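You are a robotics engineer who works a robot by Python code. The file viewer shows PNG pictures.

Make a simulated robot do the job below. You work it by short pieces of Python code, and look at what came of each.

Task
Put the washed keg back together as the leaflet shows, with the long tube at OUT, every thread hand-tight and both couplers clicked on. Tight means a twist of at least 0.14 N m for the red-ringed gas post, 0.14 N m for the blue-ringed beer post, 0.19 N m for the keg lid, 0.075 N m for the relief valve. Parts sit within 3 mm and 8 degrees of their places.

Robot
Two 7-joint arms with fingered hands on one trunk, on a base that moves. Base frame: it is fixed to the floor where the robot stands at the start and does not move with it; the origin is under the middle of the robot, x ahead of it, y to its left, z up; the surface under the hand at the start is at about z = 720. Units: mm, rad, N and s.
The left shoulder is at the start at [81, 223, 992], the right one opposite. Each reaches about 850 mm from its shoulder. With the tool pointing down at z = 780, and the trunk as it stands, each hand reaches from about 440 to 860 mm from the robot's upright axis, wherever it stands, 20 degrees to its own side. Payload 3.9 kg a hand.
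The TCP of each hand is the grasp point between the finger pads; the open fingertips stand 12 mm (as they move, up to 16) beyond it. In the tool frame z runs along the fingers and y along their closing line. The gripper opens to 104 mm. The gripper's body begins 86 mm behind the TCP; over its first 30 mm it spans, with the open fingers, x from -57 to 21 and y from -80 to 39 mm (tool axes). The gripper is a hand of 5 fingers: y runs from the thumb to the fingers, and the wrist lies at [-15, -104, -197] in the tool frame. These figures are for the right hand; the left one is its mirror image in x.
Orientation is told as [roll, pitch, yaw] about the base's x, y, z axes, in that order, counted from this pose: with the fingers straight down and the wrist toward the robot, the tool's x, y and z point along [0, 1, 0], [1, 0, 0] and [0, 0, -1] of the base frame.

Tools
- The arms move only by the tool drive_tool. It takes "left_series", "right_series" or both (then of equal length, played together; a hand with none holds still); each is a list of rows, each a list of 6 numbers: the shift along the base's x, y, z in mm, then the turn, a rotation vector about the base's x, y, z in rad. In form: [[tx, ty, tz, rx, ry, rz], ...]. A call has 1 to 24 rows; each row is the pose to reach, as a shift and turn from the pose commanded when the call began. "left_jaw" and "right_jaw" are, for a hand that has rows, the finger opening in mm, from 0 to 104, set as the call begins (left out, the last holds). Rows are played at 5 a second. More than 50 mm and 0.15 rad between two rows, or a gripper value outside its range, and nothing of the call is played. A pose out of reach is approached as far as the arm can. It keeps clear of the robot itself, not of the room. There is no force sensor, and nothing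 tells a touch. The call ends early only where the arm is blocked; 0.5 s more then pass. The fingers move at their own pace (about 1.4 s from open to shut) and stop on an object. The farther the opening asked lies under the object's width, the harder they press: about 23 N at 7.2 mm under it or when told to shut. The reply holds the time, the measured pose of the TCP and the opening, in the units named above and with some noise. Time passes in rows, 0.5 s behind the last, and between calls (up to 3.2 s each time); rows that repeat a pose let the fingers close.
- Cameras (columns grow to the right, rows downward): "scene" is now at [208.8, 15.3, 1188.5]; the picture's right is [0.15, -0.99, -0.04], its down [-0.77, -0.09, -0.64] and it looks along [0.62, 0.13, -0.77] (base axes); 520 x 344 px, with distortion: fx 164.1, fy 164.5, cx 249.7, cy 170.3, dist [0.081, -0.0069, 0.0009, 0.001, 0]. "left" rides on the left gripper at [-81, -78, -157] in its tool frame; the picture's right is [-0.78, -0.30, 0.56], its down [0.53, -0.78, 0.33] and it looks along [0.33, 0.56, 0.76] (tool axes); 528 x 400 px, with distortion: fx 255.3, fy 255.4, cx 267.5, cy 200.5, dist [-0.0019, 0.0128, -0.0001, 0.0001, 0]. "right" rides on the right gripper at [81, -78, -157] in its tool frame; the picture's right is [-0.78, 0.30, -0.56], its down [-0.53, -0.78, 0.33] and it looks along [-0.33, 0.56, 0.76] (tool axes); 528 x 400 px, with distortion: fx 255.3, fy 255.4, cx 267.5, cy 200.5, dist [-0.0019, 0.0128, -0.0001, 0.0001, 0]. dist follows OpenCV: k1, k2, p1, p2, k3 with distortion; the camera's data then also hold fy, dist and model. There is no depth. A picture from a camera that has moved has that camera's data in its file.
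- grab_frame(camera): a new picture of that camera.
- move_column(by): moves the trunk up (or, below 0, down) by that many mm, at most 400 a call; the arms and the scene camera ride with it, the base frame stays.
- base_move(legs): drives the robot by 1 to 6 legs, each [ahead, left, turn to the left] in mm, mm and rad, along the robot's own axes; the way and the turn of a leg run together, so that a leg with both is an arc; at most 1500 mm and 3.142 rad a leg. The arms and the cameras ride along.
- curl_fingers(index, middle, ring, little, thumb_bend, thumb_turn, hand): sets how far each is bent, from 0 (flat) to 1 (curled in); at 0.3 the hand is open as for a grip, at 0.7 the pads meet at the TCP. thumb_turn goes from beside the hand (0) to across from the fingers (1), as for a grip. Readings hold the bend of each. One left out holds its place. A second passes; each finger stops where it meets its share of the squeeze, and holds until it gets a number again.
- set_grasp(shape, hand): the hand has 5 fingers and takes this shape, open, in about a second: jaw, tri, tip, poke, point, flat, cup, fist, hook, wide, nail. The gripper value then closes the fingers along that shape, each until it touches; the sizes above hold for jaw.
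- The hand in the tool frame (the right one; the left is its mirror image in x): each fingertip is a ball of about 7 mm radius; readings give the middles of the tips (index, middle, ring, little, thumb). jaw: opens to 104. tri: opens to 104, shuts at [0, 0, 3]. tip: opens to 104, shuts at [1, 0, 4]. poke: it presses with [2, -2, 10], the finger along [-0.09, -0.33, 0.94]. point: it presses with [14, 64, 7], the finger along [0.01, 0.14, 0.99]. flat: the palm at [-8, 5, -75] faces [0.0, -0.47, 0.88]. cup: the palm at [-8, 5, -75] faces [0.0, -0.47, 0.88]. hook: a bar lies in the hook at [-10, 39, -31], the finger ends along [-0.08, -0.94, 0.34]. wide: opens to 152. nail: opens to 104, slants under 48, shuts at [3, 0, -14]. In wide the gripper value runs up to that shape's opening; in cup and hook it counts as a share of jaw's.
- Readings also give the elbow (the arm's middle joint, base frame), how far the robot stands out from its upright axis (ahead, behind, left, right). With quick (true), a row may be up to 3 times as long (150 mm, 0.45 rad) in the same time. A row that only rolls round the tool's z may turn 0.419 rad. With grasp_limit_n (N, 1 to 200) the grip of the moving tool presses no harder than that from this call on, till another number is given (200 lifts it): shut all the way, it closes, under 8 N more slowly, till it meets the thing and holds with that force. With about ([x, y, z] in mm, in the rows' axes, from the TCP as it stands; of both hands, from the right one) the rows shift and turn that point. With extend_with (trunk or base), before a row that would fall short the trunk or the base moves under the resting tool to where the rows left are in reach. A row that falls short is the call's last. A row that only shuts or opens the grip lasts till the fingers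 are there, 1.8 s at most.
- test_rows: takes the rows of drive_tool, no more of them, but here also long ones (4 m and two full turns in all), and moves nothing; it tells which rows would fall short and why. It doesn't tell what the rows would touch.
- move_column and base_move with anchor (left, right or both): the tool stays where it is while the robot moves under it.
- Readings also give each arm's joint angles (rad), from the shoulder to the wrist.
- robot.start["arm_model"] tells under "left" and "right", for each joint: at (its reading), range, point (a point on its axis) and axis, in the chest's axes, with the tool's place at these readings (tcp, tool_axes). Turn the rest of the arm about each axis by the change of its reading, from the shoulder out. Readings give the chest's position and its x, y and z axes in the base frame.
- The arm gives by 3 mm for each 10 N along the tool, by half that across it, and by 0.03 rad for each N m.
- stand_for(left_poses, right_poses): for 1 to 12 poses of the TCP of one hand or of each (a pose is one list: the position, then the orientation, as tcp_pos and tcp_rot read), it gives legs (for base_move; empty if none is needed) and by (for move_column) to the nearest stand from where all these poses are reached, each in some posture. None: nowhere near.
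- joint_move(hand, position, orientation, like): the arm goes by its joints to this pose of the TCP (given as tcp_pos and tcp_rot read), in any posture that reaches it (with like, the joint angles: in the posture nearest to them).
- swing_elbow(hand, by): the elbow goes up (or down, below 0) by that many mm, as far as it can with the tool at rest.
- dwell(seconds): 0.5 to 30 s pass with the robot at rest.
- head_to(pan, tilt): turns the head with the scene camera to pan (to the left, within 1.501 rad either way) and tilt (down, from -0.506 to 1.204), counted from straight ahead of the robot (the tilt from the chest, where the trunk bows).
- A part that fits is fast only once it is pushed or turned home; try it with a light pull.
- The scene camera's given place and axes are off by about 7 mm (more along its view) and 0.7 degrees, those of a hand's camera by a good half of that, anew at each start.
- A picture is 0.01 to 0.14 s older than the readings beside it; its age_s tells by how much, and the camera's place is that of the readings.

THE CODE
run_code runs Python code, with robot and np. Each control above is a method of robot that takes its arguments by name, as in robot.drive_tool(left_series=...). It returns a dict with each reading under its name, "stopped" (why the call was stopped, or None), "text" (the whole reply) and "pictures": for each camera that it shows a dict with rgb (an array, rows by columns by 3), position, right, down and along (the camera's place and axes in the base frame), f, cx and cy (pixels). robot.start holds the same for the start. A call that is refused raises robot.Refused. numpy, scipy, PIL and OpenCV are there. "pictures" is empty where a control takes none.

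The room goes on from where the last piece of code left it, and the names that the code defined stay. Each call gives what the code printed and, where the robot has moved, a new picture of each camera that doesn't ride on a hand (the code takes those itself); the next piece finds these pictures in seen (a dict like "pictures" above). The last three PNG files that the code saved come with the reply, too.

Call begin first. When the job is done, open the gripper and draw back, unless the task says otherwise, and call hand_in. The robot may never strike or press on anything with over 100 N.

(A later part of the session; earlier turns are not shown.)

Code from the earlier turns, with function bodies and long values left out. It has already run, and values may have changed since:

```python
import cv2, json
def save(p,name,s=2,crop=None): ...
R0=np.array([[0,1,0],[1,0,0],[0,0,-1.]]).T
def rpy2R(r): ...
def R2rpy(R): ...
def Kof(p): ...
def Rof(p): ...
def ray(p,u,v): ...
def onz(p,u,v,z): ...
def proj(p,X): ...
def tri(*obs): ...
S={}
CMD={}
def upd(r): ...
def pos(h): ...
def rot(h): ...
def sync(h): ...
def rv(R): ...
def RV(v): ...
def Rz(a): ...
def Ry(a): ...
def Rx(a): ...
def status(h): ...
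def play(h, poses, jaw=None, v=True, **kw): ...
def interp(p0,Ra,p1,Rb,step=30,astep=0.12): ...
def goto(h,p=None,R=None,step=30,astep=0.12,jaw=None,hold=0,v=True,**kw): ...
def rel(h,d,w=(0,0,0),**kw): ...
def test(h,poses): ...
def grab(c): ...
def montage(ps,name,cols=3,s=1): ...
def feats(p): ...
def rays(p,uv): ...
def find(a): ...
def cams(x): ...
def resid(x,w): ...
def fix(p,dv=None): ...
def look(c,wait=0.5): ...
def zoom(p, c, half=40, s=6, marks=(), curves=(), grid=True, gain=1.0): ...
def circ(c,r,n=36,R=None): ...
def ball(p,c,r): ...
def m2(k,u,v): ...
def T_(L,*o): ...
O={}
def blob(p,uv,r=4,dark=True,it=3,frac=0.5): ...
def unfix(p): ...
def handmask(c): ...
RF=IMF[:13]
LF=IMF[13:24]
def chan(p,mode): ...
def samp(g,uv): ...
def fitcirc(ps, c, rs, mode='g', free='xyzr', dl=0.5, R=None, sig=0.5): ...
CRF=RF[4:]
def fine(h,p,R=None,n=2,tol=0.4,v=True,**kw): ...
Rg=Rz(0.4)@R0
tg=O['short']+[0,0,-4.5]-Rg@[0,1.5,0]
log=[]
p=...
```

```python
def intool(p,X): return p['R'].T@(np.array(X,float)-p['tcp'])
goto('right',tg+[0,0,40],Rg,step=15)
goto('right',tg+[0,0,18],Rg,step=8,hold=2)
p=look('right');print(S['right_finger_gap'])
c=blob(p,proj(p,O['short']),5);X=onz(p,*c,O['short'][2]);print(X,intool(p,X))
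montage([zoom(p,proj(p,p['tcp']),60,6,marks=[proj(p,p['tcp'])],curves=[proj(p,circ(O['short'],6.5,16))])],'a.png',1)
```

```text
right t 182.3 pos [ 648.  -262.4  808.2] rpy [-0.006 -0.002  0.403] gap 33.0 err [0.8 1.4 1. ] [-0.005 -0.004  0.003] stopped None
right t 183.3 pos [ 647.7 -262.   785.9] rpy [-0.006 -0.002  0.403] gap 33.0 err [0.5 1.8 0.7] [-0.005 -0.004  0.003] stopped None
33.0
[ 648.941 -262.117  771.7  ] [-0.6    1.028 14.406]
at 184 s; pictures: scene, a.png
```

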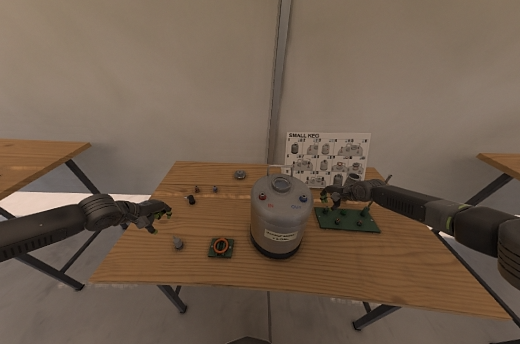

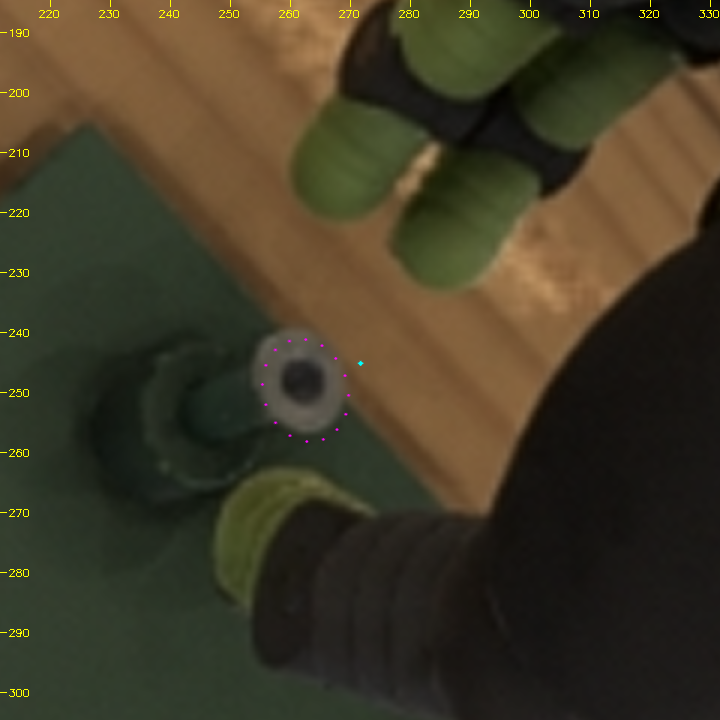

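```python
rel('right',[0,-0.5,-20.5],step=7,hold=1)
p0=look('right');c=blob(p0,proj(p0,O['short']),5);X=onz(p0,*c,O['short'][2]);print(X,intool(p0,X))
rel('right',[0,0,0],jaw=0,hold=5,grasp_limit_n=6)
p=look('right');print(p['tips'],S['right_bend'])
montage([zoom(q,proj(q,q['tcp']),45,7,marks=[proj(q,q['tcp'])],curves=[proj(q,circ(O['short'],6.5,16))]) for q in(p0,p)],'a.png',2)
```

```text
right t 184.9 pos [ 647.9 -263.9  764.4] rpy [-0.006 -0.001  0.401] gap 33.0 err [ 0.7  0.4 -0.3] [-0.005 -0.003  0.001] stopped None
[ 648.455 -262.14   771.7  ] [ 1.281  1.39  -7.406]
right t 188.4 pos [ 647.2 -265.   764.4] rpy [-0.006 -0.001  0.401] gap 0.2 err [-0.  -0.7 -0.3] [-0.005 -0.003  0.001] stopped None
[[  8.6   8.2   2.8]
 [ -9.4   1.5   3. ]
 [-24.6  -5.4 -62.8]
 [-36.5  -7.2 -67.6]
 [ -0.1  -7.4   1.8]] [0.7, 0.72, 1.0, 1.0, 0.69, 1.0]
at 189 s; pictures: scene, a.png
```

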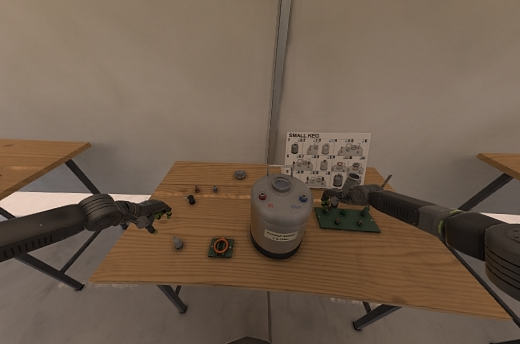

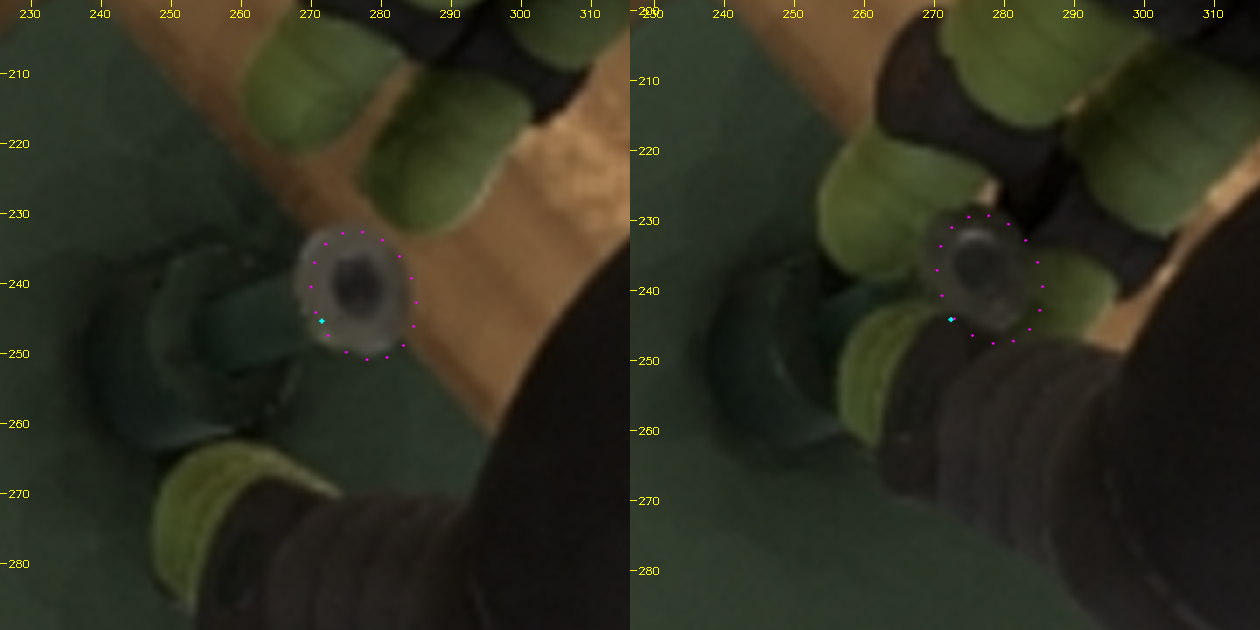

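```python
rel('right',[0,0,12],step=4,hold=1);p1=look('right');print(p1['tips'][[0,1,4]].tolist())
rel('right',[0,0,28],step=6,hold=1);p2=look('right');print(p2['tips'][[0,1,4]].tolist())
montage([zoom(q,proj(q,q['tcp']),45,7,marks=[proj(q,q['tcp'])],gain=1.5) for q in(p1,p2)],'a.png',2)
```

```text
right t 189.9 pos [ 647.3 -263.5  776.8] rpy [-0.005  0.     0.402] gap 0.1 err [0.1 0.8 0.1] [-0.005 -0.002  0.002] stopped None
[[8.6, 8.2, 2.8], [-9.4, 1.5, 3.0], [-0.1, -7.4, 1.8]]
right t 192.0 pos [ 648.4 -264.5  804.8] rpy [-0.005  0.     0.402] gap 0.2 err [ 1.2 -0.2  0.1] [-0.005 -0.002  0.002] stopped None
[[9.1, 7.6, 3.9], [-8.6, 0.4, 3.8], [0.2, -5.1, 3.3]]
at 193 s; pictures: scene, a.png
```

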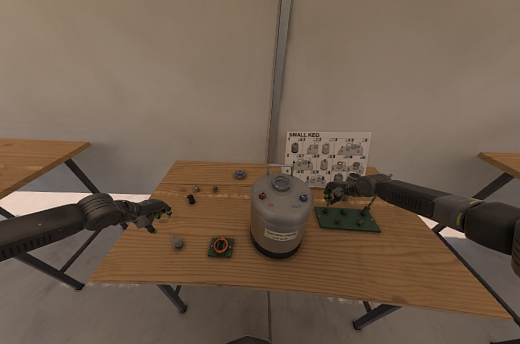

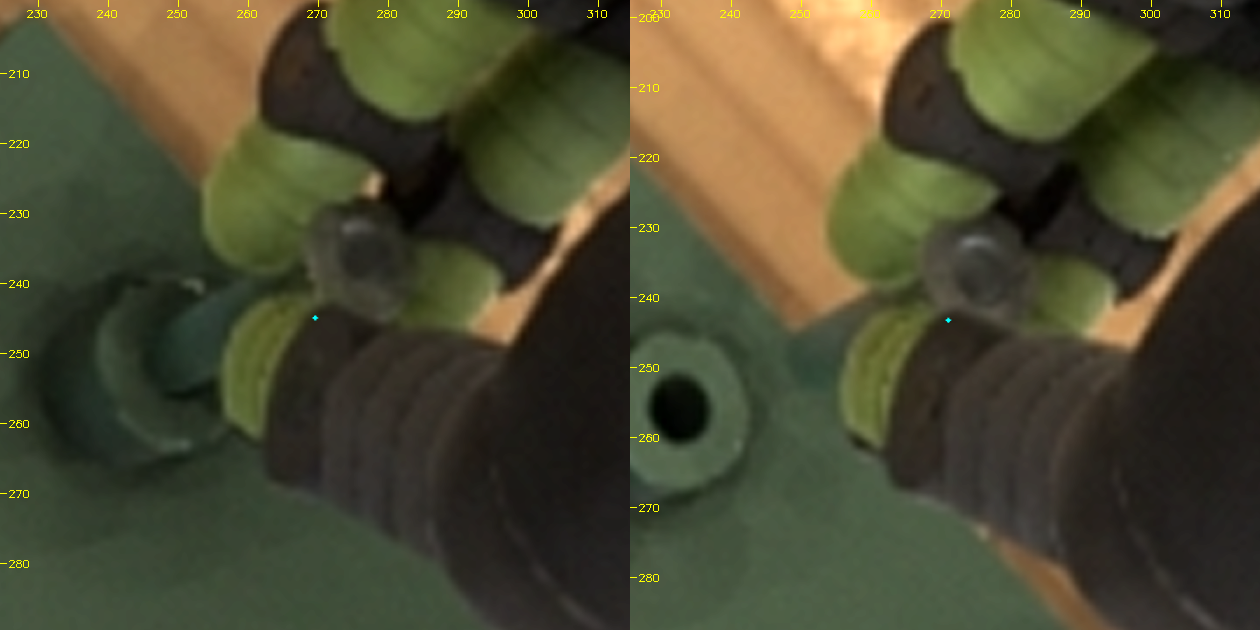

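```python
goto('right',[600,-265,900],Rg,step=20)
goto('right',[540,-230,1080],Rg,step=25)
allv=RF+LF
# keg centre from ports and mouth
ux=O['IN']-O['OUT'];print(np.linalg.norm(ux))
a=fitcirc([CRF[1],CRF[6],CRF[7],LF[1],LF[4],LF[5]],[517,-35,976],[(92,-1)],free='xy');print(a)
ims=[]
for p in [CRF[1],CRF[7],LF[1],LF[5],CRF[8],LF[10]]:
    ims.append(zoom(p,(264,200),200,1,curves=[proj(p,circ([515,-35,z],r,60)) for z,r in[(977,90),(955,105),(722,105)]],grid=False))
montage(ims,'a.png',3,1.3)
```

```text
right t 194.1 pos [ 599.6 -265.5  899.9] rpy [-0.009 -0.003  0.4  ] gap 0.2 err [-0.4 -0.5 -0.1] [-0.007 -0.006 -0.   ] stopped None
right t 196.4 pos [ 539.9 -230.3 1081.4] rpy [-0.005  0.003  0.402] gap 0.2 err [-0.1 -0.3  1.4] [-0.006  0.001  0.002] stopped None
132.0842778151381
(array([508.7  , -38.801, 976.   ]), array([92.]), np.float64(0.5749723846828848))
at 196 s; pictures: scene, a.png
```

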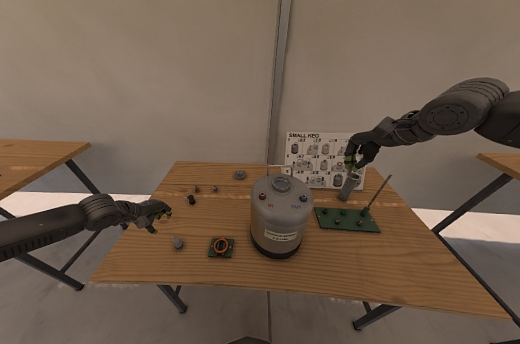

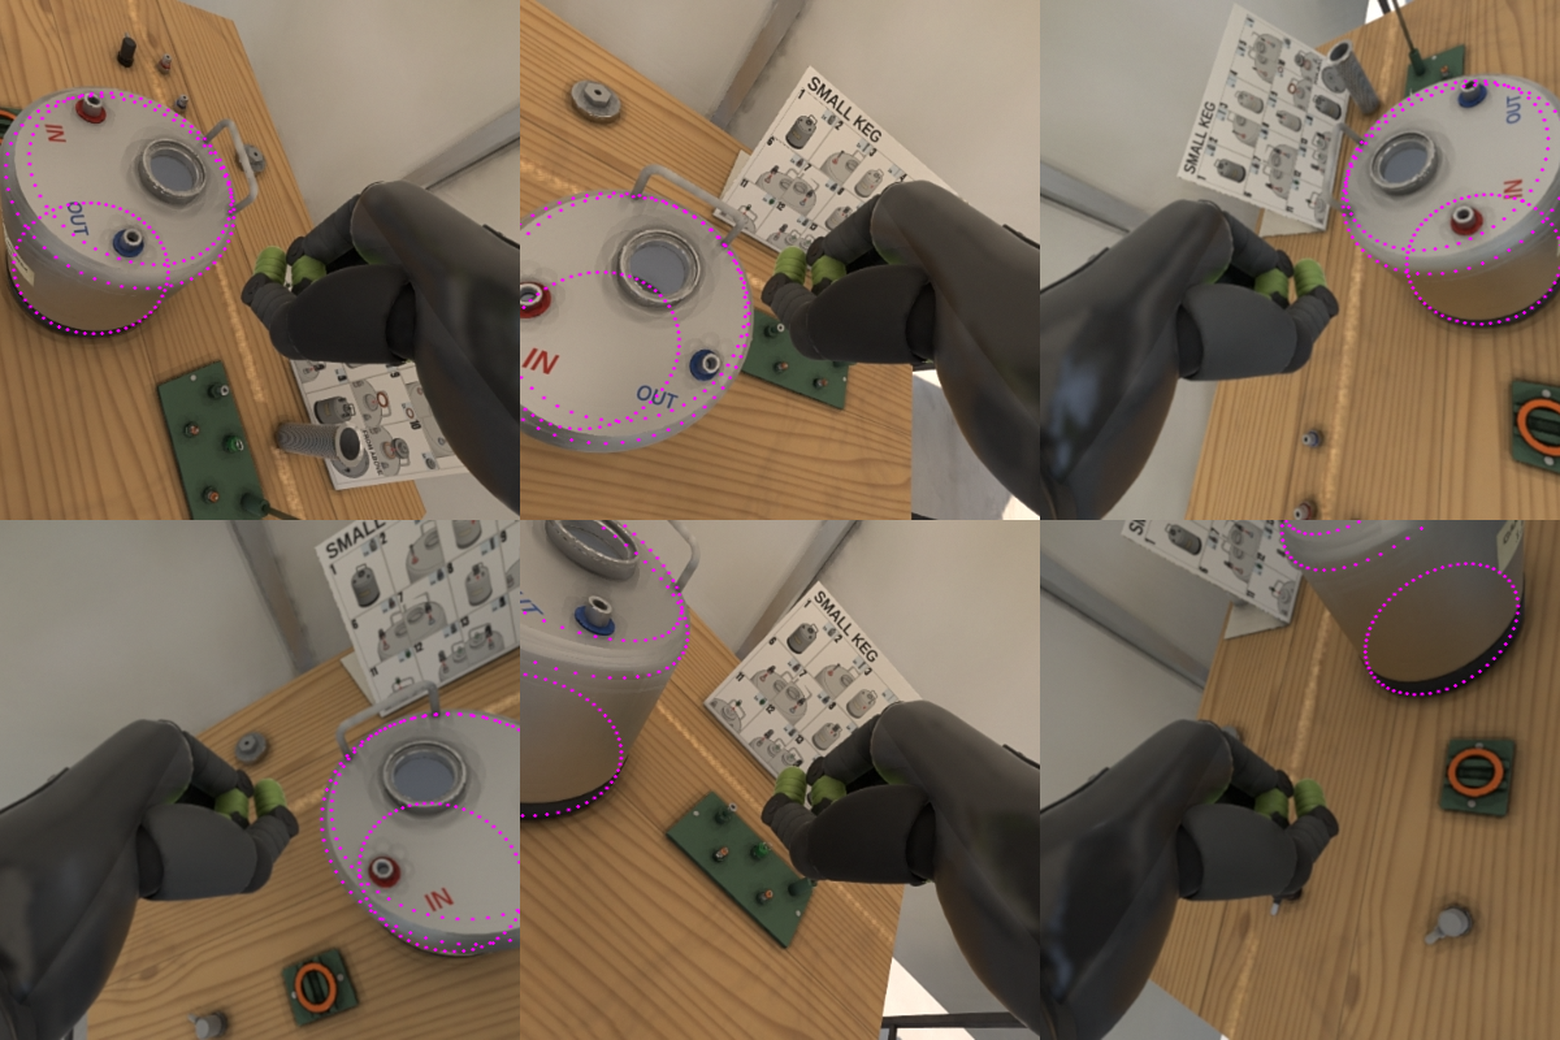

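```python
AM=robot.start['arm_model'];KEG=np.array([511,-35.5])
def chest(): return np.array(S['chest position'],float),np.array(S['chest axes'],float).T
def fk(h,q,ch=None,full=False):
    m=AM[h];c,A=ch or chest()
    R=np.eye(3);t=np.zeros(3);pts=[];axs=[]
    for i in range(7):
        a=np.array(m['axis'][i]);pt=np.array(m['point'][i])
        pts.append(c+A@(R@pt+t));axs.append(A@R@a)
        Ri=RV(a/np.linalg.norm(a)*(q[i]-m['at'][i]));t=t+R@(pt-Ri@pt);R=R@Ri
    p=c+A@(R@np.array(m['tcp'])+t);Rt=A@R@np.array(m['tool_axes']).T
    return (p,Rt,np.array(pts),np.array(axs)) if full else (p,Rt)
def ik(h,p,R,q0=None,ch=None,marg=0.05,it=60):
    q=np.array(S[h+'_joint angles'] if q0 is None else q0,float);lim=np.array(AM[h]['range']);lo=lim[:,0]+marg;hi=lim[:,1]-marg
    q=np.clip(q,lo,hi)
    for k in range(it):
        pp,RR,pts,axs=fk(h,q,ch,True);e=np.r_[p-pp,200*rv(R@RR.T)]
        if np.linalg.norm(e)<0.5:break
        J=np.r_[np.cross(axs,pp-pts).T,200*axs.T]
        for _ in range(2):
            dq=J.T@np.linalg.solve(J@J.T+100*np.eye(6),e)
            J[:,((q<=lo+1e-6)&(dq<0))|((q>=hi-1e-6)&(dq>0))]=0
        q=np.clip(q+dq*min(1,0.3/np.abs(dq).max()),lo,hi)
    return q,np.linalg.norm(e)
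for h in('left','right'): print(fk(h,S[h+'_joint angles'])[0]-pos(h))
def mir(h): return np.array([1 if h=='right' else -1,1,1.])
def spheres(h,p,R,fist=False):
    L=[([-15,-104,-197],52),([-15,-70,-150],50),([-17,-35,-110],50),([-17,-5,-80],52),([-15,10,-45],45),([81,-78,-157],35),([95,-105,-185],35),([50,-110,-195],30),([0,-35,-50],30)]
    L+=[([10,10,-22],20)] if fist else [([0,20,-8],20),([0,-22,-8],18)]
    return np.array([p+R@(np.array(c)*mir(h)) for c,_ in L]),np.array([r for _,r in L],float)
def d_keg(C):
    dr=np.hypot(*(C[:,:2]-KEG).T)-107;dz=C[:,2]-992
    d=np.where((dr>0)&(dz>0),np.hypot(dr,dz),np.maximum(dr,dz))
    a=np.array([592,20,1008.]);b=np.array([601,-75,1008.]);t=np.clip((C-a)@(b-a)/((b-a)@(b-a)),0,1)
    return np.minimum(d,np.linalg.norm(C-a-t[:,None]*(b-a),axis=1)-6)
CAMT={'left':(np.array([-81,-78,-157.]),np.array([[-.78,-.30,.56],[.53,-.78,.33],[.33,.56,.76]]).T),'right':(np.array([81,-78,-157.]),np.array([[-.78,.30,-.56],[-.53,-.78,.33],[-.33,.56,.76]]).T)}
def observer(h,tgt,az,el,others,N=6000,azs=0.3,els=0.15,clear=25,seed=0,up=35,top=4):
    # az: direction from target to camera; others: list of (p,R) of other hand
    rng=np.random.default_rng(seed);o='left' if h=='right' else 'right';ct,cR=CAMT[h];mask=cv2.erode(handmask(h),np.ones((15,15),np.uint8))
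    OS=[spheres(o,*x) for x in others];res=[];sg=-1 if h=='left' else 1
    for k in range(N):
        a=az+rng.uniform(-azs,azs);e=el+rng.uniform(-els,els);d=rng.uniform(110,300)
        C=tgt+d*np.array([np.cos(a)*np.cos(e),np.sin(a)*np.cos(e),np.sin(e)])
        y,pi,ro=sg*rng.uniform(-0.8,1.7),rng.uniform(-1.3,0.3),rng.uniform(-.8,.8)
        R=Rz(y)@Ry(pi)@Rx(ro)@R0;ok=True
        for dz in(-10,up):
            Y=(R@cR).T@(tgt+[0,0,dz]-C)
            if Y[2]<50: ok=False;break
            u,v=Y[:2]/Y[2]*255+[267.5,200.5]
            if not(30<u<498 and 30<v<370) or not mask[int(v),int(u)]: ok=False;break
        if not ok:continue
        p=C-R@ct;Sx,Sr=spheres(h,p,R,True)
        cl=min([(d_keg(Sx)-Sr).min()]+[(np.linalg.norm(Sx[:,None]-A[None],axis=2)-Sr[:,None]-B[None]).min() for A,B in OS])
        if cl<clear:continue
        res.append((d+25*abs(ro)+10*abs(pi)+40*abs(a-az),p,R,(y,pi,ro),d,a,e,cl))
    res.sort(key=lambda z:z[0]);out=[]
    for z in res[:40]:
        q,er=ik(h,z[1],z[2],marg=0.15)
        if er<1:
            _,_,pts,_=fk(h,q,None,True)
            print(z[1].round(0),np.round(z[3],2),'d %.0f az %.2f el %.2f clear %.0f'%z[4:],'elbow',pts[3].round(0));out.append((z[1],z[2]))
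            if len(out)>=top:break
    return out
ob=observer('left',O['IN'],1.4,0.25,[(O['IN']+[0,0,z],Rg) for z in(15,60)],N=30000)
```

```text
[-0.631 -0.765  0.603]
[-1.392  0.257  2.445]
[ 619.   66. 1000.] [-1.37 -0.83  0.17] d 178 az 1.53 el 0.27 clear 25 elbow [ 276.  385. 1026.]
[ 582.   52. 1040.] [-1.31 -1.23  0.02] d 172 az 1.69 el 0.16 clear 26 elbow [245. 337. 946.]
[606.  82. 998.] [-1.19 -1.02  0.07] d 180 az 1.67 el 0.12 clear 29 elbow [238. 374. 962.]
[607.  83. 931.] [-0.83 -0.65 -0.47] d 184 az 1.47 el 0.19 clear 28 elbow [ 272.  386. 1020.]
at 196 s; pictures: none, as the robot has not moved
```

```python
ob=observer('left',O['IN'],1.45,0.25,[(O['IN']+[0,0,z],Rg) for z in(15,60)],N=60000,clear=45,top=6)
```

```text
[ 612.   90. 1032.] [-1.59 -0.73  0.62] d 186 az 1.67 el 0.27 clear 50 elbow [ 251.  422. 1030.]
[610. 120. 972.] [-1.1  -0.69 -0.04] d 211 az 1.60 el 0.26 clear 53 elbow [ 255.  426. 1045.]
[ 605.   80. 1021.] [-1.4  -1.01  0.04] d 214 az 1.50 el 0.23 clear 45 elbow [ 281.  374. 1023.]
[ 607.   90. 1042.] [-1.64 -0.55  0.65] d 197 az 1.68 el 0.40 clear 46 elbow [ 262.  436. 1084.]
[ 603.   97. 1039.] [-1.5  -0.7   0.52] d 197 az 1.73 el 0.38 clear 54 elbow [ 249.  441. 1062.]
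[ 606.   74. 1032.] [-1.61 -1.    0.22] d 214 az 1.46 el 0.23 clear 51 elbow [ 291.  365. 1031.]
at 196 s; pictures: none, as the robot has not moved
```

```python
def pathclear(h,wps,fist=False):
    o='left' if h=='right' else 'right';A,B=spheres(o,pos(o),rot(o),S[o+'_shape']=='fist');cur=CMD[h];mk=mo=1e9
    for w in wps:
        for p,R in interp(cur[0],cur[1],w[0],w[1],20,0.08):
            Sx,Sr=spheres(h,p,R,fist);mk=min(mk,(d_keg(Sx)-Sr).min());mo=min(mo,(np.linalg.norm(Sx[:,None]-A[None],axis=2)-Sr[:,None]-B[None]).min())
        cur=(np.array(w[0],float),w[1])
    print('clear keg %.0f other %.0f'%(mk,mo));return min(mk,mo)
def via(h,wps,step=30,astep=0.12,hold=1,**kw):
    cur=CMD[h];ps=[]
    for w in wps: ps+=interp(cur[0],cur[1],w[0],w[1],step,astep);cur=(np.array(w[0],float),w[1])
    return play(h,ps+[ps[-1]]*hold,**kw)
def YPR(y,p=0,r=0): return Rz(y)@Ry(p)@Rx(r)@R0
goto('left',[470,380,950],CMD['left'][1])
upd(robot.set_grasp(shape='fist',hand='left'))
OBS_IN=(np.array([610,120,972.]),YPR(-1.1,-0.69,-0.04))
w=[([600,250,990],YPR(-1.0,-0.6)),OBS_IN]
if pathclear('left',w,True)>30: via('left',w)
w=[(O['IN']+[0,0,85],Rg),(O['IN']+[0,0,55],Rg)]
if pathclear('right',w)>20: via('right',w,step=20)
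pl=look('left');pr=look('right',0)
montage([pl,pr],'a.png',2,1.5)
montage([zoom(q,proj(q,O['IN']+[0,0,25]),55,6,marks=[proj(q,pr['tcp'])],curves=[proj(q,circ(O['IN'],4.6,16))],gain=1.3) for q in(pl,pr)],'b.png',2)
```

```text
left t 198.0 pos [469.8 380.2 948.2] rpy [-0.005  0.004 -0.199] gap 50.8 err [-0.2  0.2 -1.8] [-0.004  0.005  0.001] stopped None
clear keg 53 other 316
left t 203.9 pos [608.2 122.7 971. ] rpy [-0.04  -0.691 -1.103] gap 95.6 err [-1.8  2.7 -1. ] [-0.001 -0.    -0.003] stopped None
clear keg 41 other 105
right t 207.7 pos [ 476.3   28.7 1043.8] rpy [-0.005  0.003  0.402] gap 0.2 err [ 1.   1.3 -1.2] [-0.006  0.001  0.002] stopped None
at 208 s; pictures: scene, a.png, b.png
```

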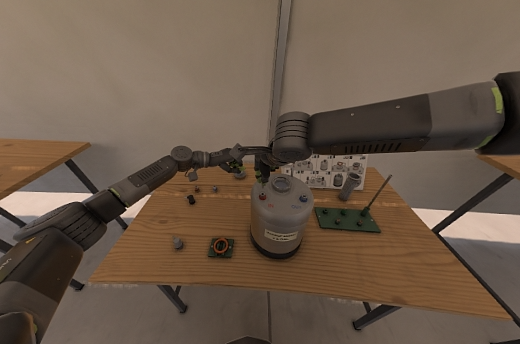

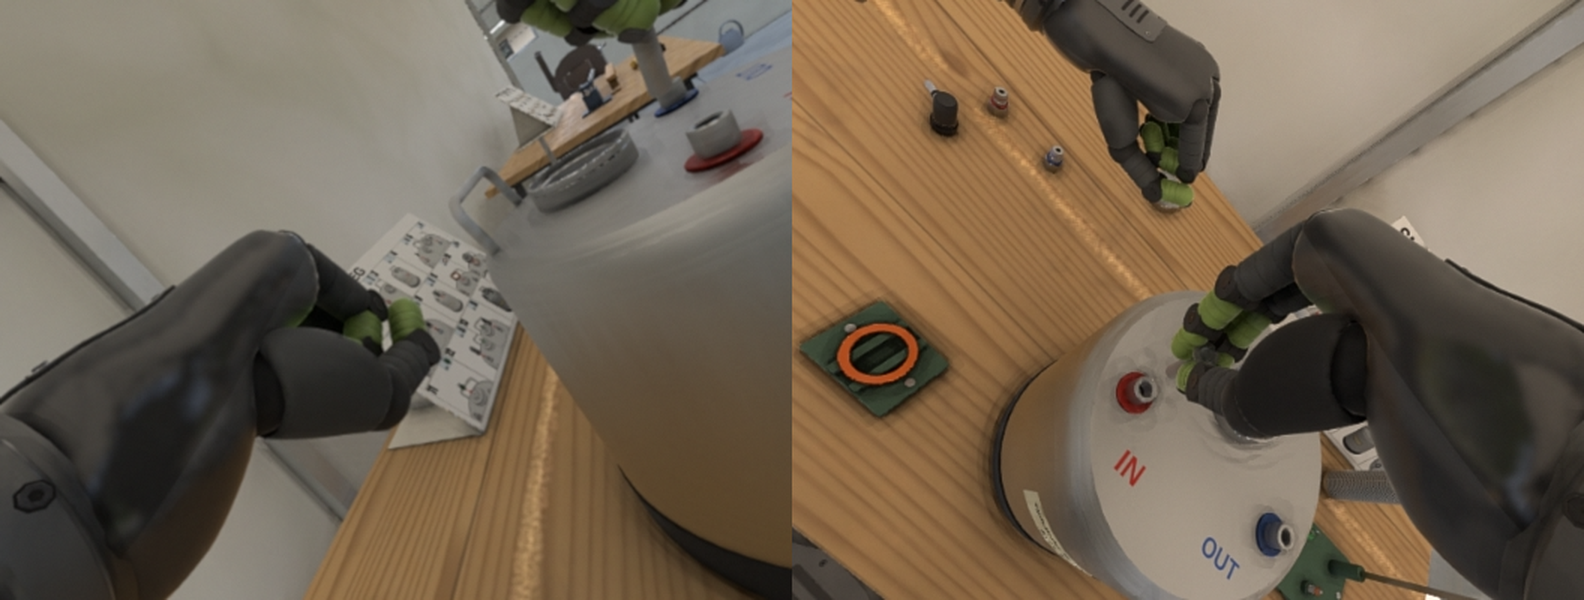

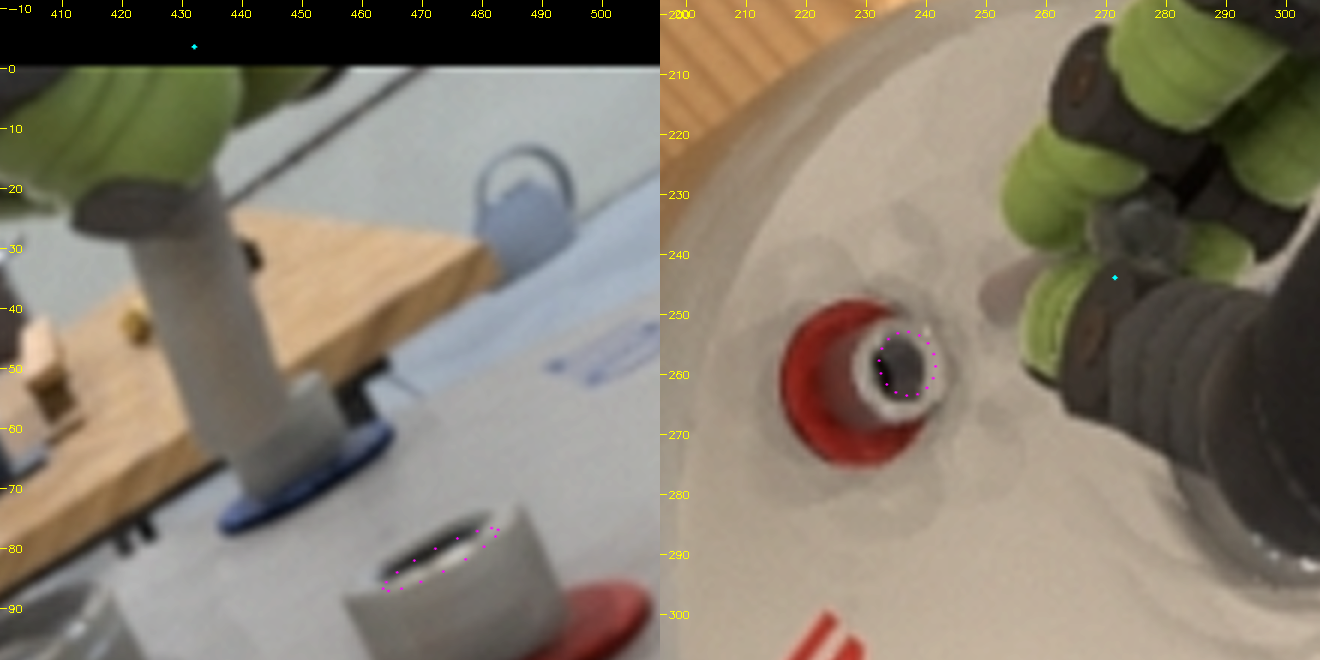

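```python
def lat(p,X):
    d=np.array(X,float)-p['position'];a=np.array([d[1],-d[0],0]);return a/np.linalg.norm(a)
def rect(p,X,w=20,z0=-15,z1=55,s=10,gain=1.0,pts=(),raw=False,st=5,a=None,b=None):
    X=np.array(X,float);a=lat(p,X) if a is None else np.array(a,float);b=np.array([0,0,1.]) if b is None else np.array(b,float)
    us=np.arange(int(2*w*s)+1)/s-w;zs=z1-np.arange(int((z1-z0)*s)+1)/s
    G=X+us[None,:,None]*a+zs[:,None,None]*b
    Y=(G-p['position'])@Rof(p);x=Y[...,0]/Y[...,2];y=Y[...,1]/Y[...,2];r2=x*x+y*y;k=p['dist'];f=1+k[0]*r2+k[1]*r2*r2
    xd=x*f+2*k[2]*x*y+k[3]*(r2+2*x*x);yd=y*f+k[2]*(r2+2*y*y)+2*k[3]*x*y
    im=cv2.remap(p['rgb'],(xd*p['f']+p['cx']).astype(np.float32),(yd*p['fy']+p['cy']).astype(np.float32),cv2.INTER_CUBIC)
    if raw:return im,us,zs
    im=np.ascontiguousarray(np.clip(im*float(gain),0,255).astype(np.uint8));H,W=im.shape[:2]
    for g in range(int(np.ceil(-w/st))*st,int(w)+1,st):
        U=int(round((g+w)*s));cv2.line(im,(U,0),(U,6),(255,255,0),1);cv2.putText(im,str(g),(U-7,18),0,0.38,(255,255,0),1)
        for gz in range(int(np.ceil(z0/st))*st,int(z1)+1,st):
            cv2.circle(im,(U,int(round((z1-gz)*s))),1,(0,255,255) if g==0 or gz==0 else (255,255,0),-1)
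    for gz in range(int(np.ceil(z0/st))*st,int(z1)+1,st): cv2.putText(im,str(gz),(2,int(round((z1-gz)*s))+4),0,0.38,(255,255,0),1)
    n=np.cross(a,b)
    for Q in pts:
        for q in np.atleast_2d(Q):
            d=q-p['position'];q=p['position']+d*((X-p['position'])@n)/(d@n)
            cv2.circle(im,(int(round(((q-X)@a+w)*s*16)),int(round((z1-(q-X)@b)*s*16))),20,(255,0,255),-1,cv2.LINE_AA,4)
    return im
print(lat(pl,O['IN']),lat(pr,O['IN']))
montage([rect(q,O['IN'],25,-15,70,10,1.3) for q in(pl,pr)],'a.png',2)
```

```text
[-1.    -0.018  0.   ] [-0.4   -0.917  0.   ]
at 208 s; pictures: a.png
```

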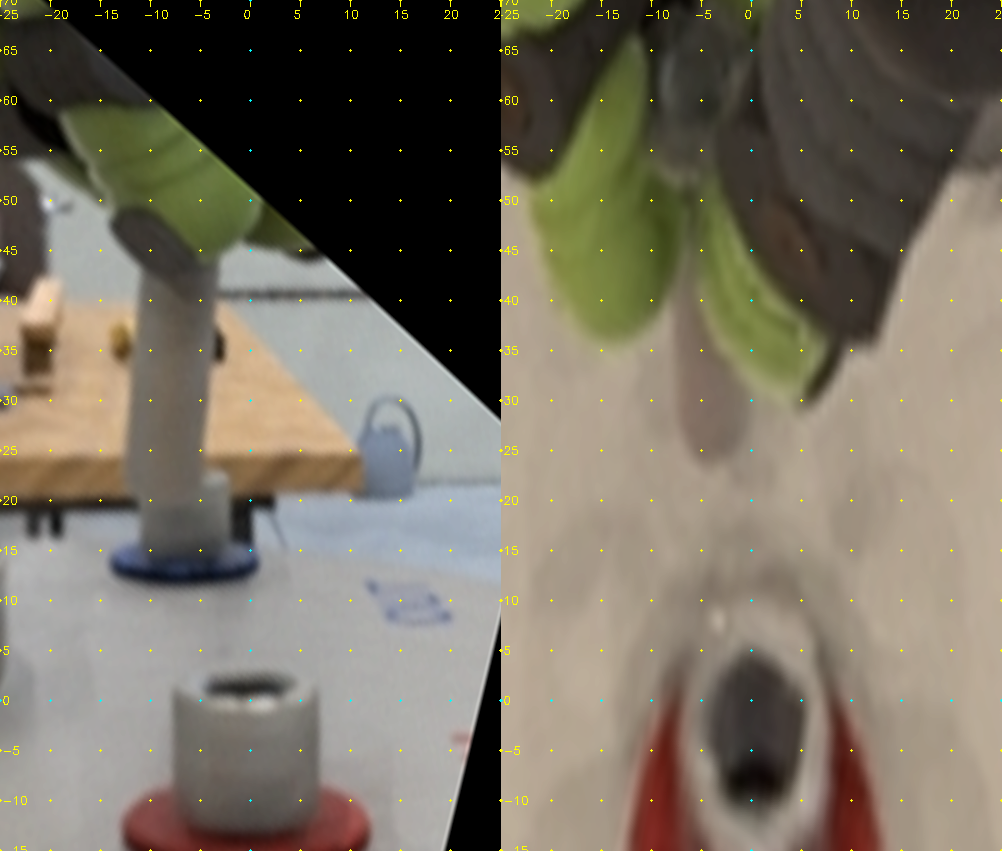

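```python
def rp(p,X,u,z): return (p,*proj(p,np.array(X,float)+u*lat(p,X)+[0,0,z]))
def ontoolz(p,u,v,z):
    o,d=ray(p,u,v);o=p['R'].T@(o-p['tcp']);d=p['R'].T@d;return o+d*(z-o[2])/d[2]
B,e=tri(rp(pl,O['IN'],-8.6,20),rp(pr,O['IN'],-3.8,29.5));print(B,e,intool(pr,B))
Ft=ontoolz(pr,275.5,236,-7.4);print(Ft)
Bt=intool(pr,B);ax=pr['R']@(Ft-Bt);ax/=np.linalg.norm(ax);print(ax)
def upright(ax): 
    w=np.cross(ax,[0,0,1.]);return w/np.linalg.norm(w)*np.arcsin(np.linalg.norm(w))
w=upright(ax);print(w)
Rn=RV(w)@CMD['right'][1]
Bn=pos('right')+RV(w)@rot('right')@Bt
d=O['IN']+[0,0,7]-Bn;print(d)
rel('right',[d[0],d[1],0],w,step=5,astep=0.04,v=False);rel('right',[0,0,d[2]],step=5,hold=1)
pl=look('left');pr=look('right',0)
montage([rect(q,O['IN'],20,-15,50,12,1.3) for q in(pl,pr)],'a.png',2)
```

```text
[ 483.335   28.455 1009.863] [0.617 0.617] [-2.938  6.533 34.132]
[ 2.741  2.959 -7.4  ]
[-0.13   0.097  0.987]
[ 0.097  0.131 -0.   ]
[ -3.508  -4.443 -12.326]
right t 211.1 pos [ 471.    23.1 1033.2] rpy [0.137 0.082 0.41 ] gap 0.2 err [-0.8  0.2  0.5] [-0.003 -0.002  0.004] stopped None
at 212 s; pictures: scene, a.png
```

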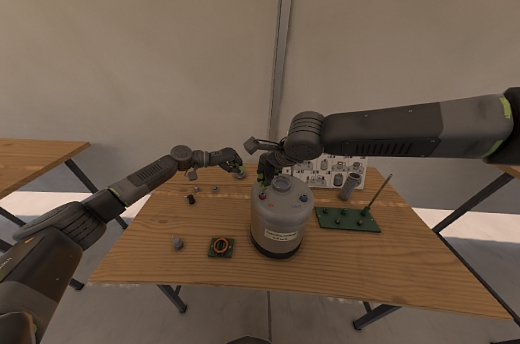

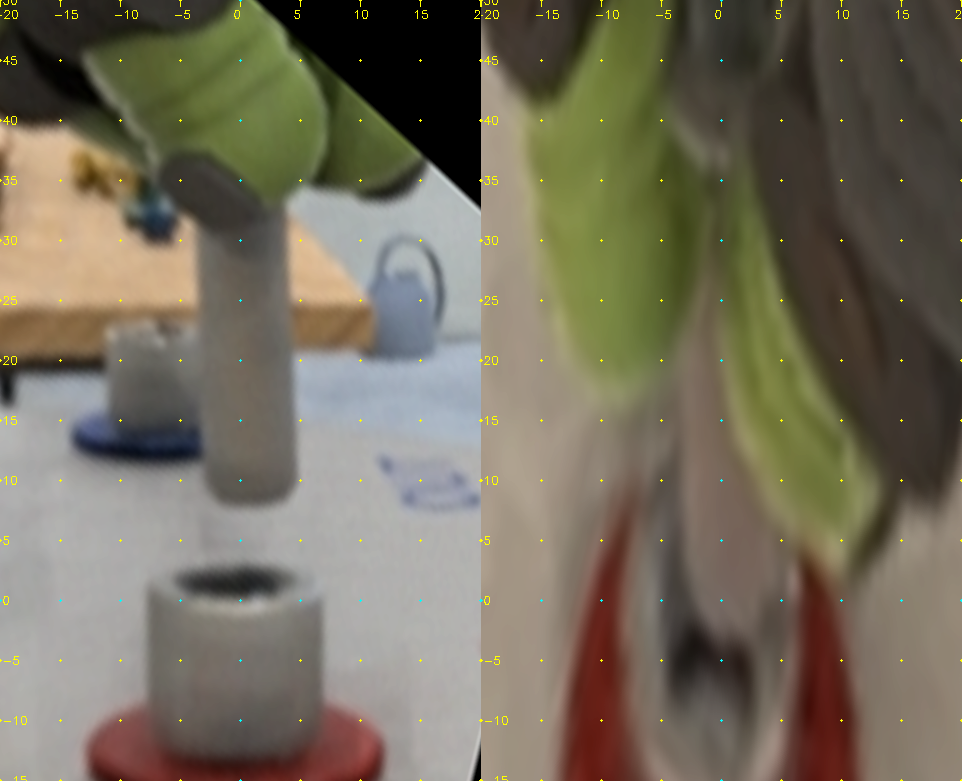

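```python
def corr(h,pa,pb,X,ua,ub,ta=0,tb=0,tip=(0,0,0),dz=0,step=3,**kw):
    # ua,ub: offset of the part's end from the target along lat(); ta,tb: d(lateral)/dz of its axis
    A=np.array([lat(pa,X)[:2],lat(pb,X)[:2]]);d=-np.linalg.solve(A,[ua,ub]);t=np.linalg.solve(A,[ta,tb])
    w=np.cross([t[0],t[1],1],[0,0,1.]);p0,Rc=CMD[h];tp=p0+Rc@np.array(tip,float);Rn=RV(w)@Rc
    pn=tp+np.r_[d,0]-Rn@np.array(tip,float);print('shift',d,'turn',w)
    return via(h,[(pn,Rn),(pn+[0,0,dz],Rn)],step=step,astep=0.03,**kw)
def both(X,w=20,z0=-15,z1=45,s=12,g=1.3,name='a.png'):
    global pl,pr
    pl=look('left');pr=look('right',0)
    montage([rect(q,X,w,z0,z1,s,g) for q in(pl,pr)],name,2)
corr('right',pl,pr,O['IN'],1.4,1.6,-0.035,-0.01,Bt,dz=-4.5)
both(O['IN'],15,-15,35,16)
```

```text
shift [1.378 1.281] turn [ 0.001 -0.035  0.   ]
right t 212.7 pos [ 472.5   23.8 1027.8] rpy [0.119 0.05  0.408] gap 0.2 err [ 0.5 -0.4 -0.3] [-0.008 -0.003  0.003] stopped None
at 213 s; pictures: scene, a.png
```

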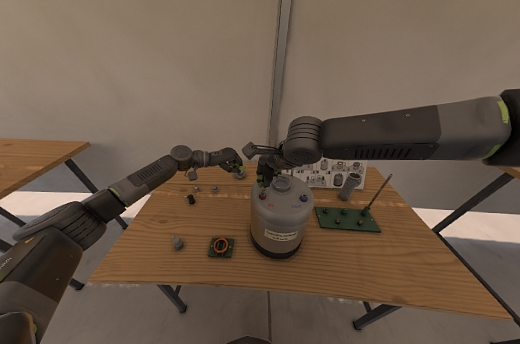

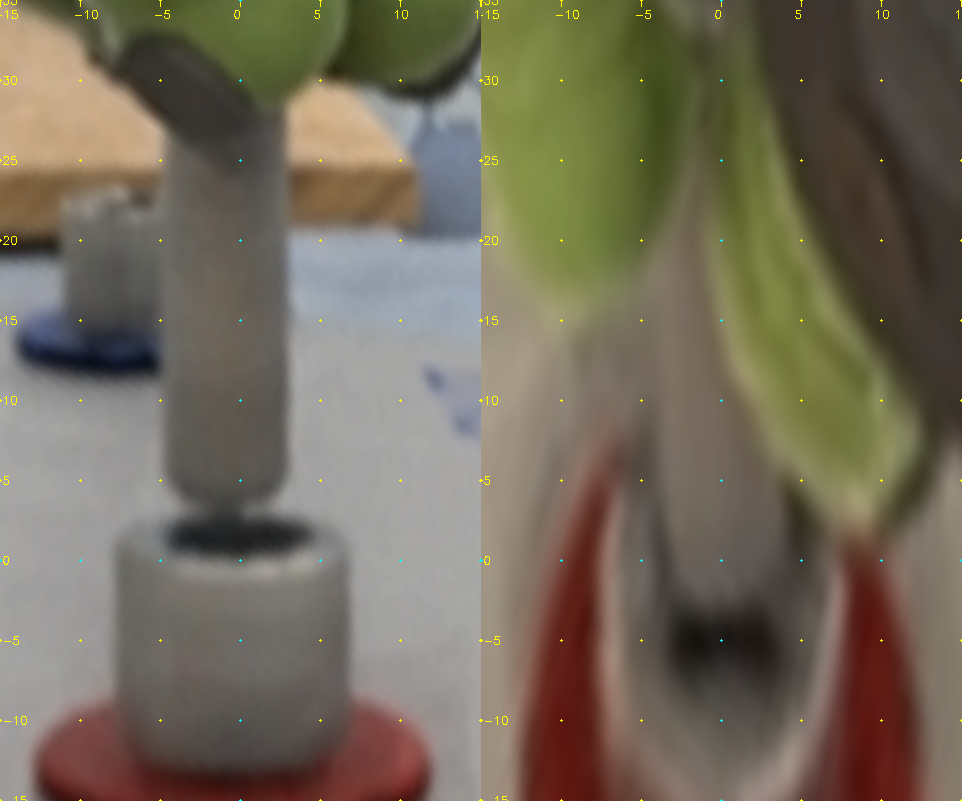

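```python
rel('right',[-0.4,0,-8],step=2,hold=1)
both(O['IN'],15,-15,35,16)
```

```text
right t 214.6 pos [ 471.8   23.2 1020.7] rpy [0.121 0.052 0.407] gap 0.2 err [ 0.2 -1.   0.6] [-0.007 -0.001  0.002] stopped None
at 215 s; pictures: scene, a.png
```

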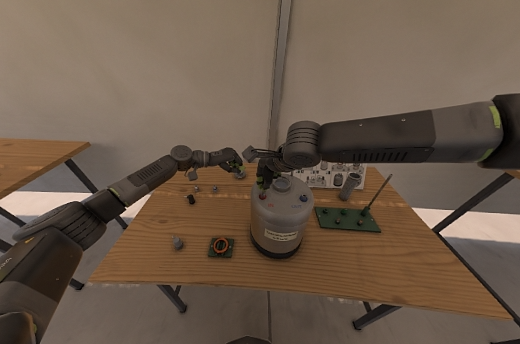

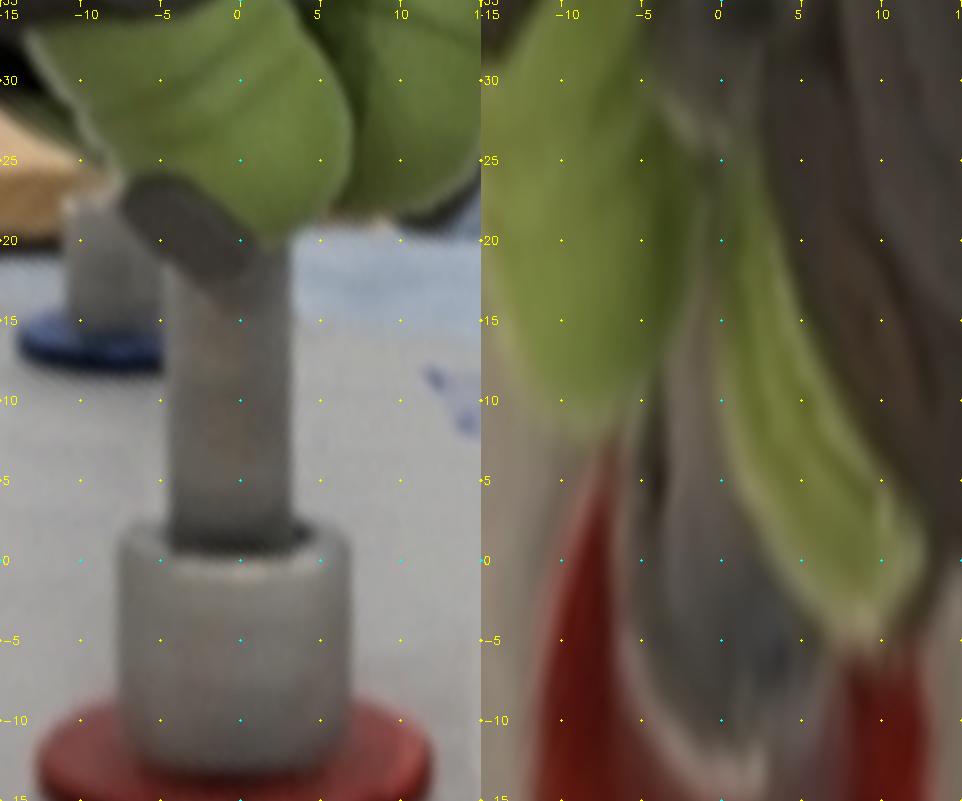

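```python
rel('right',[0,0.3,-15],step=2.5,hold=1)
a0=rect(look('left'),O['IN'],20,-15,40,12,1.3)
rel('right',[0,0,0],jaw=30,hold=4)
a1=rect(look('left'),O['IN'],20,-15,40,12,1.3)
if S['right_finger_gap']>24: rel('right',[0,0,35],step=8)
a2=rect(look('left'),O['IN'],20,-15,40,12,1.3)
montage([a0,a1,a2],'a.png',3)
```

```text
right t 216.9 pos [ 472.1   24.3 1004.7] rpy [0.121 0.052 0.407] gap 0.2 err [ 0.5 -0.2 -0.4] [-0.007 -0.001  0.002] stopped None
right t 219.6 pos [ 472.5   24.1 1004.7] rpy [0.12  0.049 0.406] gap 32.0 err [ 0.9 -0.4 -0.4] [-0.007 -0.004  0.001] stopped None
right t 221.6 pos [ 472.4   25.3 1041.5] rpy [0.12  0.049 0.406] gap 32.0 err [0.8 0.8 1.4] [-0.007 -0.004  0.001] stopped None
at 222 s; pictures: scene, a.png
```

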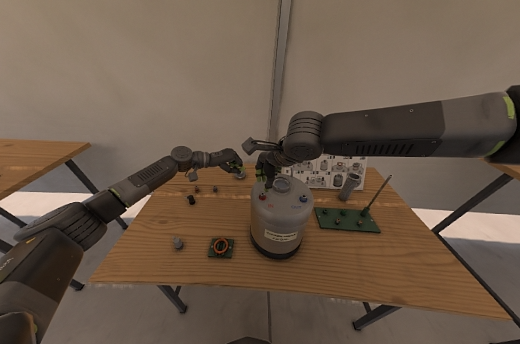

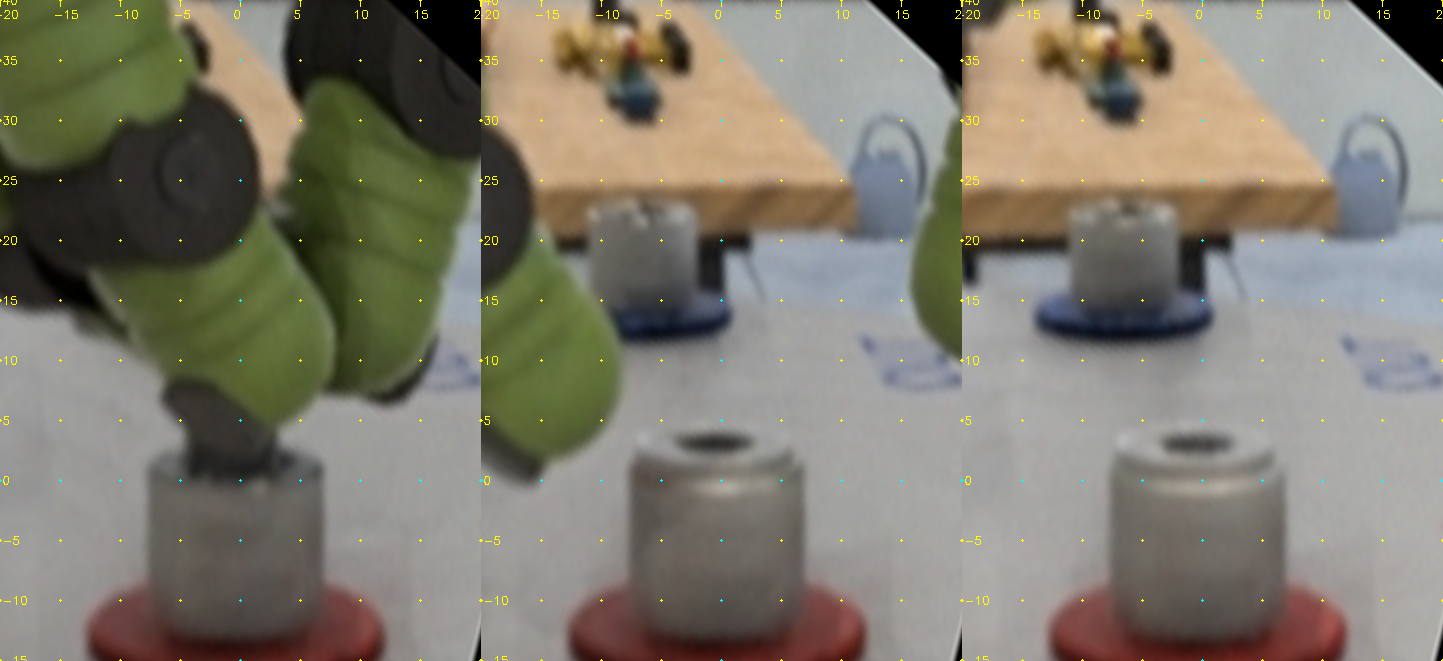

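```python
via('right',[([480,0,1090],Rg),([560,-330,1090],Rg)])
upd(robot.set_grasp(shape='tip',hand='right'))
print(S['trunk travel left (down, up)'],S['chest position'])
for y in(0,0.4):
    test('right',[(O['long']+[0,0,-5],YPR(y)),(O['long']+[0,0,280],YPR(y)),(O['OUT']+[0,0,260],YPR(y)),(O['OUT']+[0,0,20],YPR(y))])
```

```text
right t 226.3 pos [ 562.3 -330.2 1090.9] rpy [-0.007  0.003  0.402] gap 32.0 err [ 2.3 -0.2  0.9] [-0.008  0.     0.002] stopped None
[-275.0, 116.0] [-12.5, -1.7, 1157.5]
right hand would fall short: row 2 (row 2: joint 4 at its end (1 is at the shoulder); short by 32.0 mm and 0.0 rad; another posture of the arm reaches the last pose; with extend_with the robot looks for a place from which the rows are in reach)
right fingertips at the last pose, as now bent (base frame): [[547.0, -103.0, 1008.0], [485.0, -114.0, 1054.0], [482.0, -129.0, 1066.0], [481.0, -140.0, 1073.0], [431.0, -104.0, 1009.0]]
right hand would fall short: row 2, 3 (row 2: the arm is stretched; short by 108.0 mm and 0.0 rad; another posture of the arm reaches the last pose; with extend_with the robot looks for a place from which the rows are in reach)
right fingertips at the last pose, as now bent (base frame): [[542.0, -80.0, 1008.0], [489.0, -115.0, 1054.0], [492.0, -130.0, 1066.0], [495.0, -140.0, 1073.0], [435.0, -127.0, 1009.0]]
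at 227 s; pictures: scene
```

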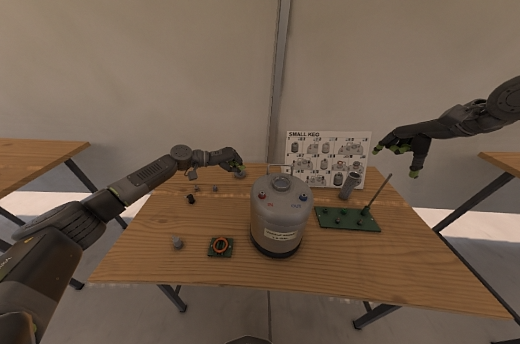

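```python
via('left',[([600,250,1000],YPR(-1.0,-0.6)),([560,280,1000],YPR(-0.8,-0.4))])
r=upd(robot.move_column(by=100));sync('left');sync('right');print(S['trunk travel left (down, up)'],S['chest position'],pos('right'),pos('left'),S['right_joint angles'])
for y in(0,0.3):
    test('right',[(O['long']+[0,0,-5],YPR(y)),(O['long']+[0,0,80],YPR(y)),(np.array([520,-300,1255]),YPR(y)),(O['OUT']+[0,0,265],YPR(y)),(O['OUT']+[0,0,20],YPR(y))])
```

```text
left t 229.8 pos [558.5 281.2 998.9] rpy [-0.005 -0.403 -0.798] gap 95.6 err [-1.5  1.2 -1.1] [-0.005  0.001  0.   ] stopped None
[-375.0, 16.0] [-26.9, 0.0, 1261.9] [ 560.7 -329.6 1189.8] [ 560.7  279.9 1099.6] [1.491, 0.955, -1.028, 1.435, 1.424, -1.391, 0.031]
every row is in reach
right fingertips at the last pose, as now bent (base frame): [[546.0, -104.0, 1010.0], [484.0, -113.0, 1058.0], [481.0, -129.0, 1066.0], [480.0, -141.0, 1073.0], [429.0, -104.0, 1009.0]]
every row is in reach
right fingertips at the last pose, as now bent (base frame): [[543.0, -87.0, 1010.0], [487.0, -114.0, 1058.0], [488.0, -131.0, 1066.0], [491.0, -141.0, 1073.0], [432.0, -122.0, 1009.0]]
at 232 s; pictures: scene
```

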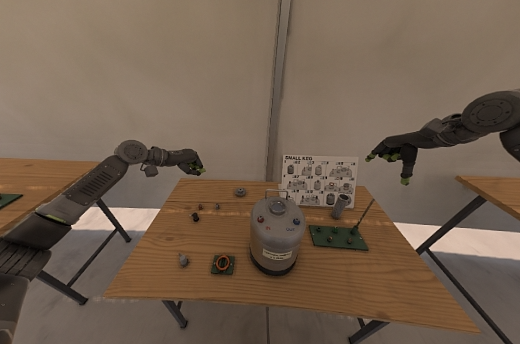

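```python
Rg=YPR(0.15)
via('right',[(O['long']+[0,0,70],Rg)],jaw=30)
pa=look('right')
via('right',[(O['long']+[0,0,22],Rg)],step=10,hold=2)
p=look('right');print(S['right_finger_gap'],p['tips'][[0,4]])
for q in(pa,p):
    c=blob(q,proj(q,O['long']),5)
    if c is not None: X=onz(q,*c,O['long'][2]);print(X,intool(q,X))
montage([zoom(q,proj(q,O['long']),60,6,marks=[proj(q,q['tcp'])],curves=[proj(q,circ(O['long'],6.5,16))]) for q in(pa,p)],'a.png',2)
```

```text
right t 233.6 pos [ 662.5 -427.9 1043.4] rpy [ 0.001 -0.003  0.152] gap 29.4 err [-1.8 -0.9  1.4] [ 0.001 -0.003  0.002] stopped None
right t 235.6 pos [ 664.6 -425.9  996. ] rpy [ 0.001 -0.003  0.152] gap 30.1 err [0.3 1.1 2. ] [ 0.001 -0.003  0.002] stopped None
30.1 [[  0.4  22.2   3.8]
 [ -0.4 -22.7   2.3]]
[ 663.988 -427.163  972.035] [ 0.437  0.944 70.967]
[ 664.232 -426.985  972.035] [-1.16  -0.828 24.163]
at 236 s; pictures: scene, a.png
```

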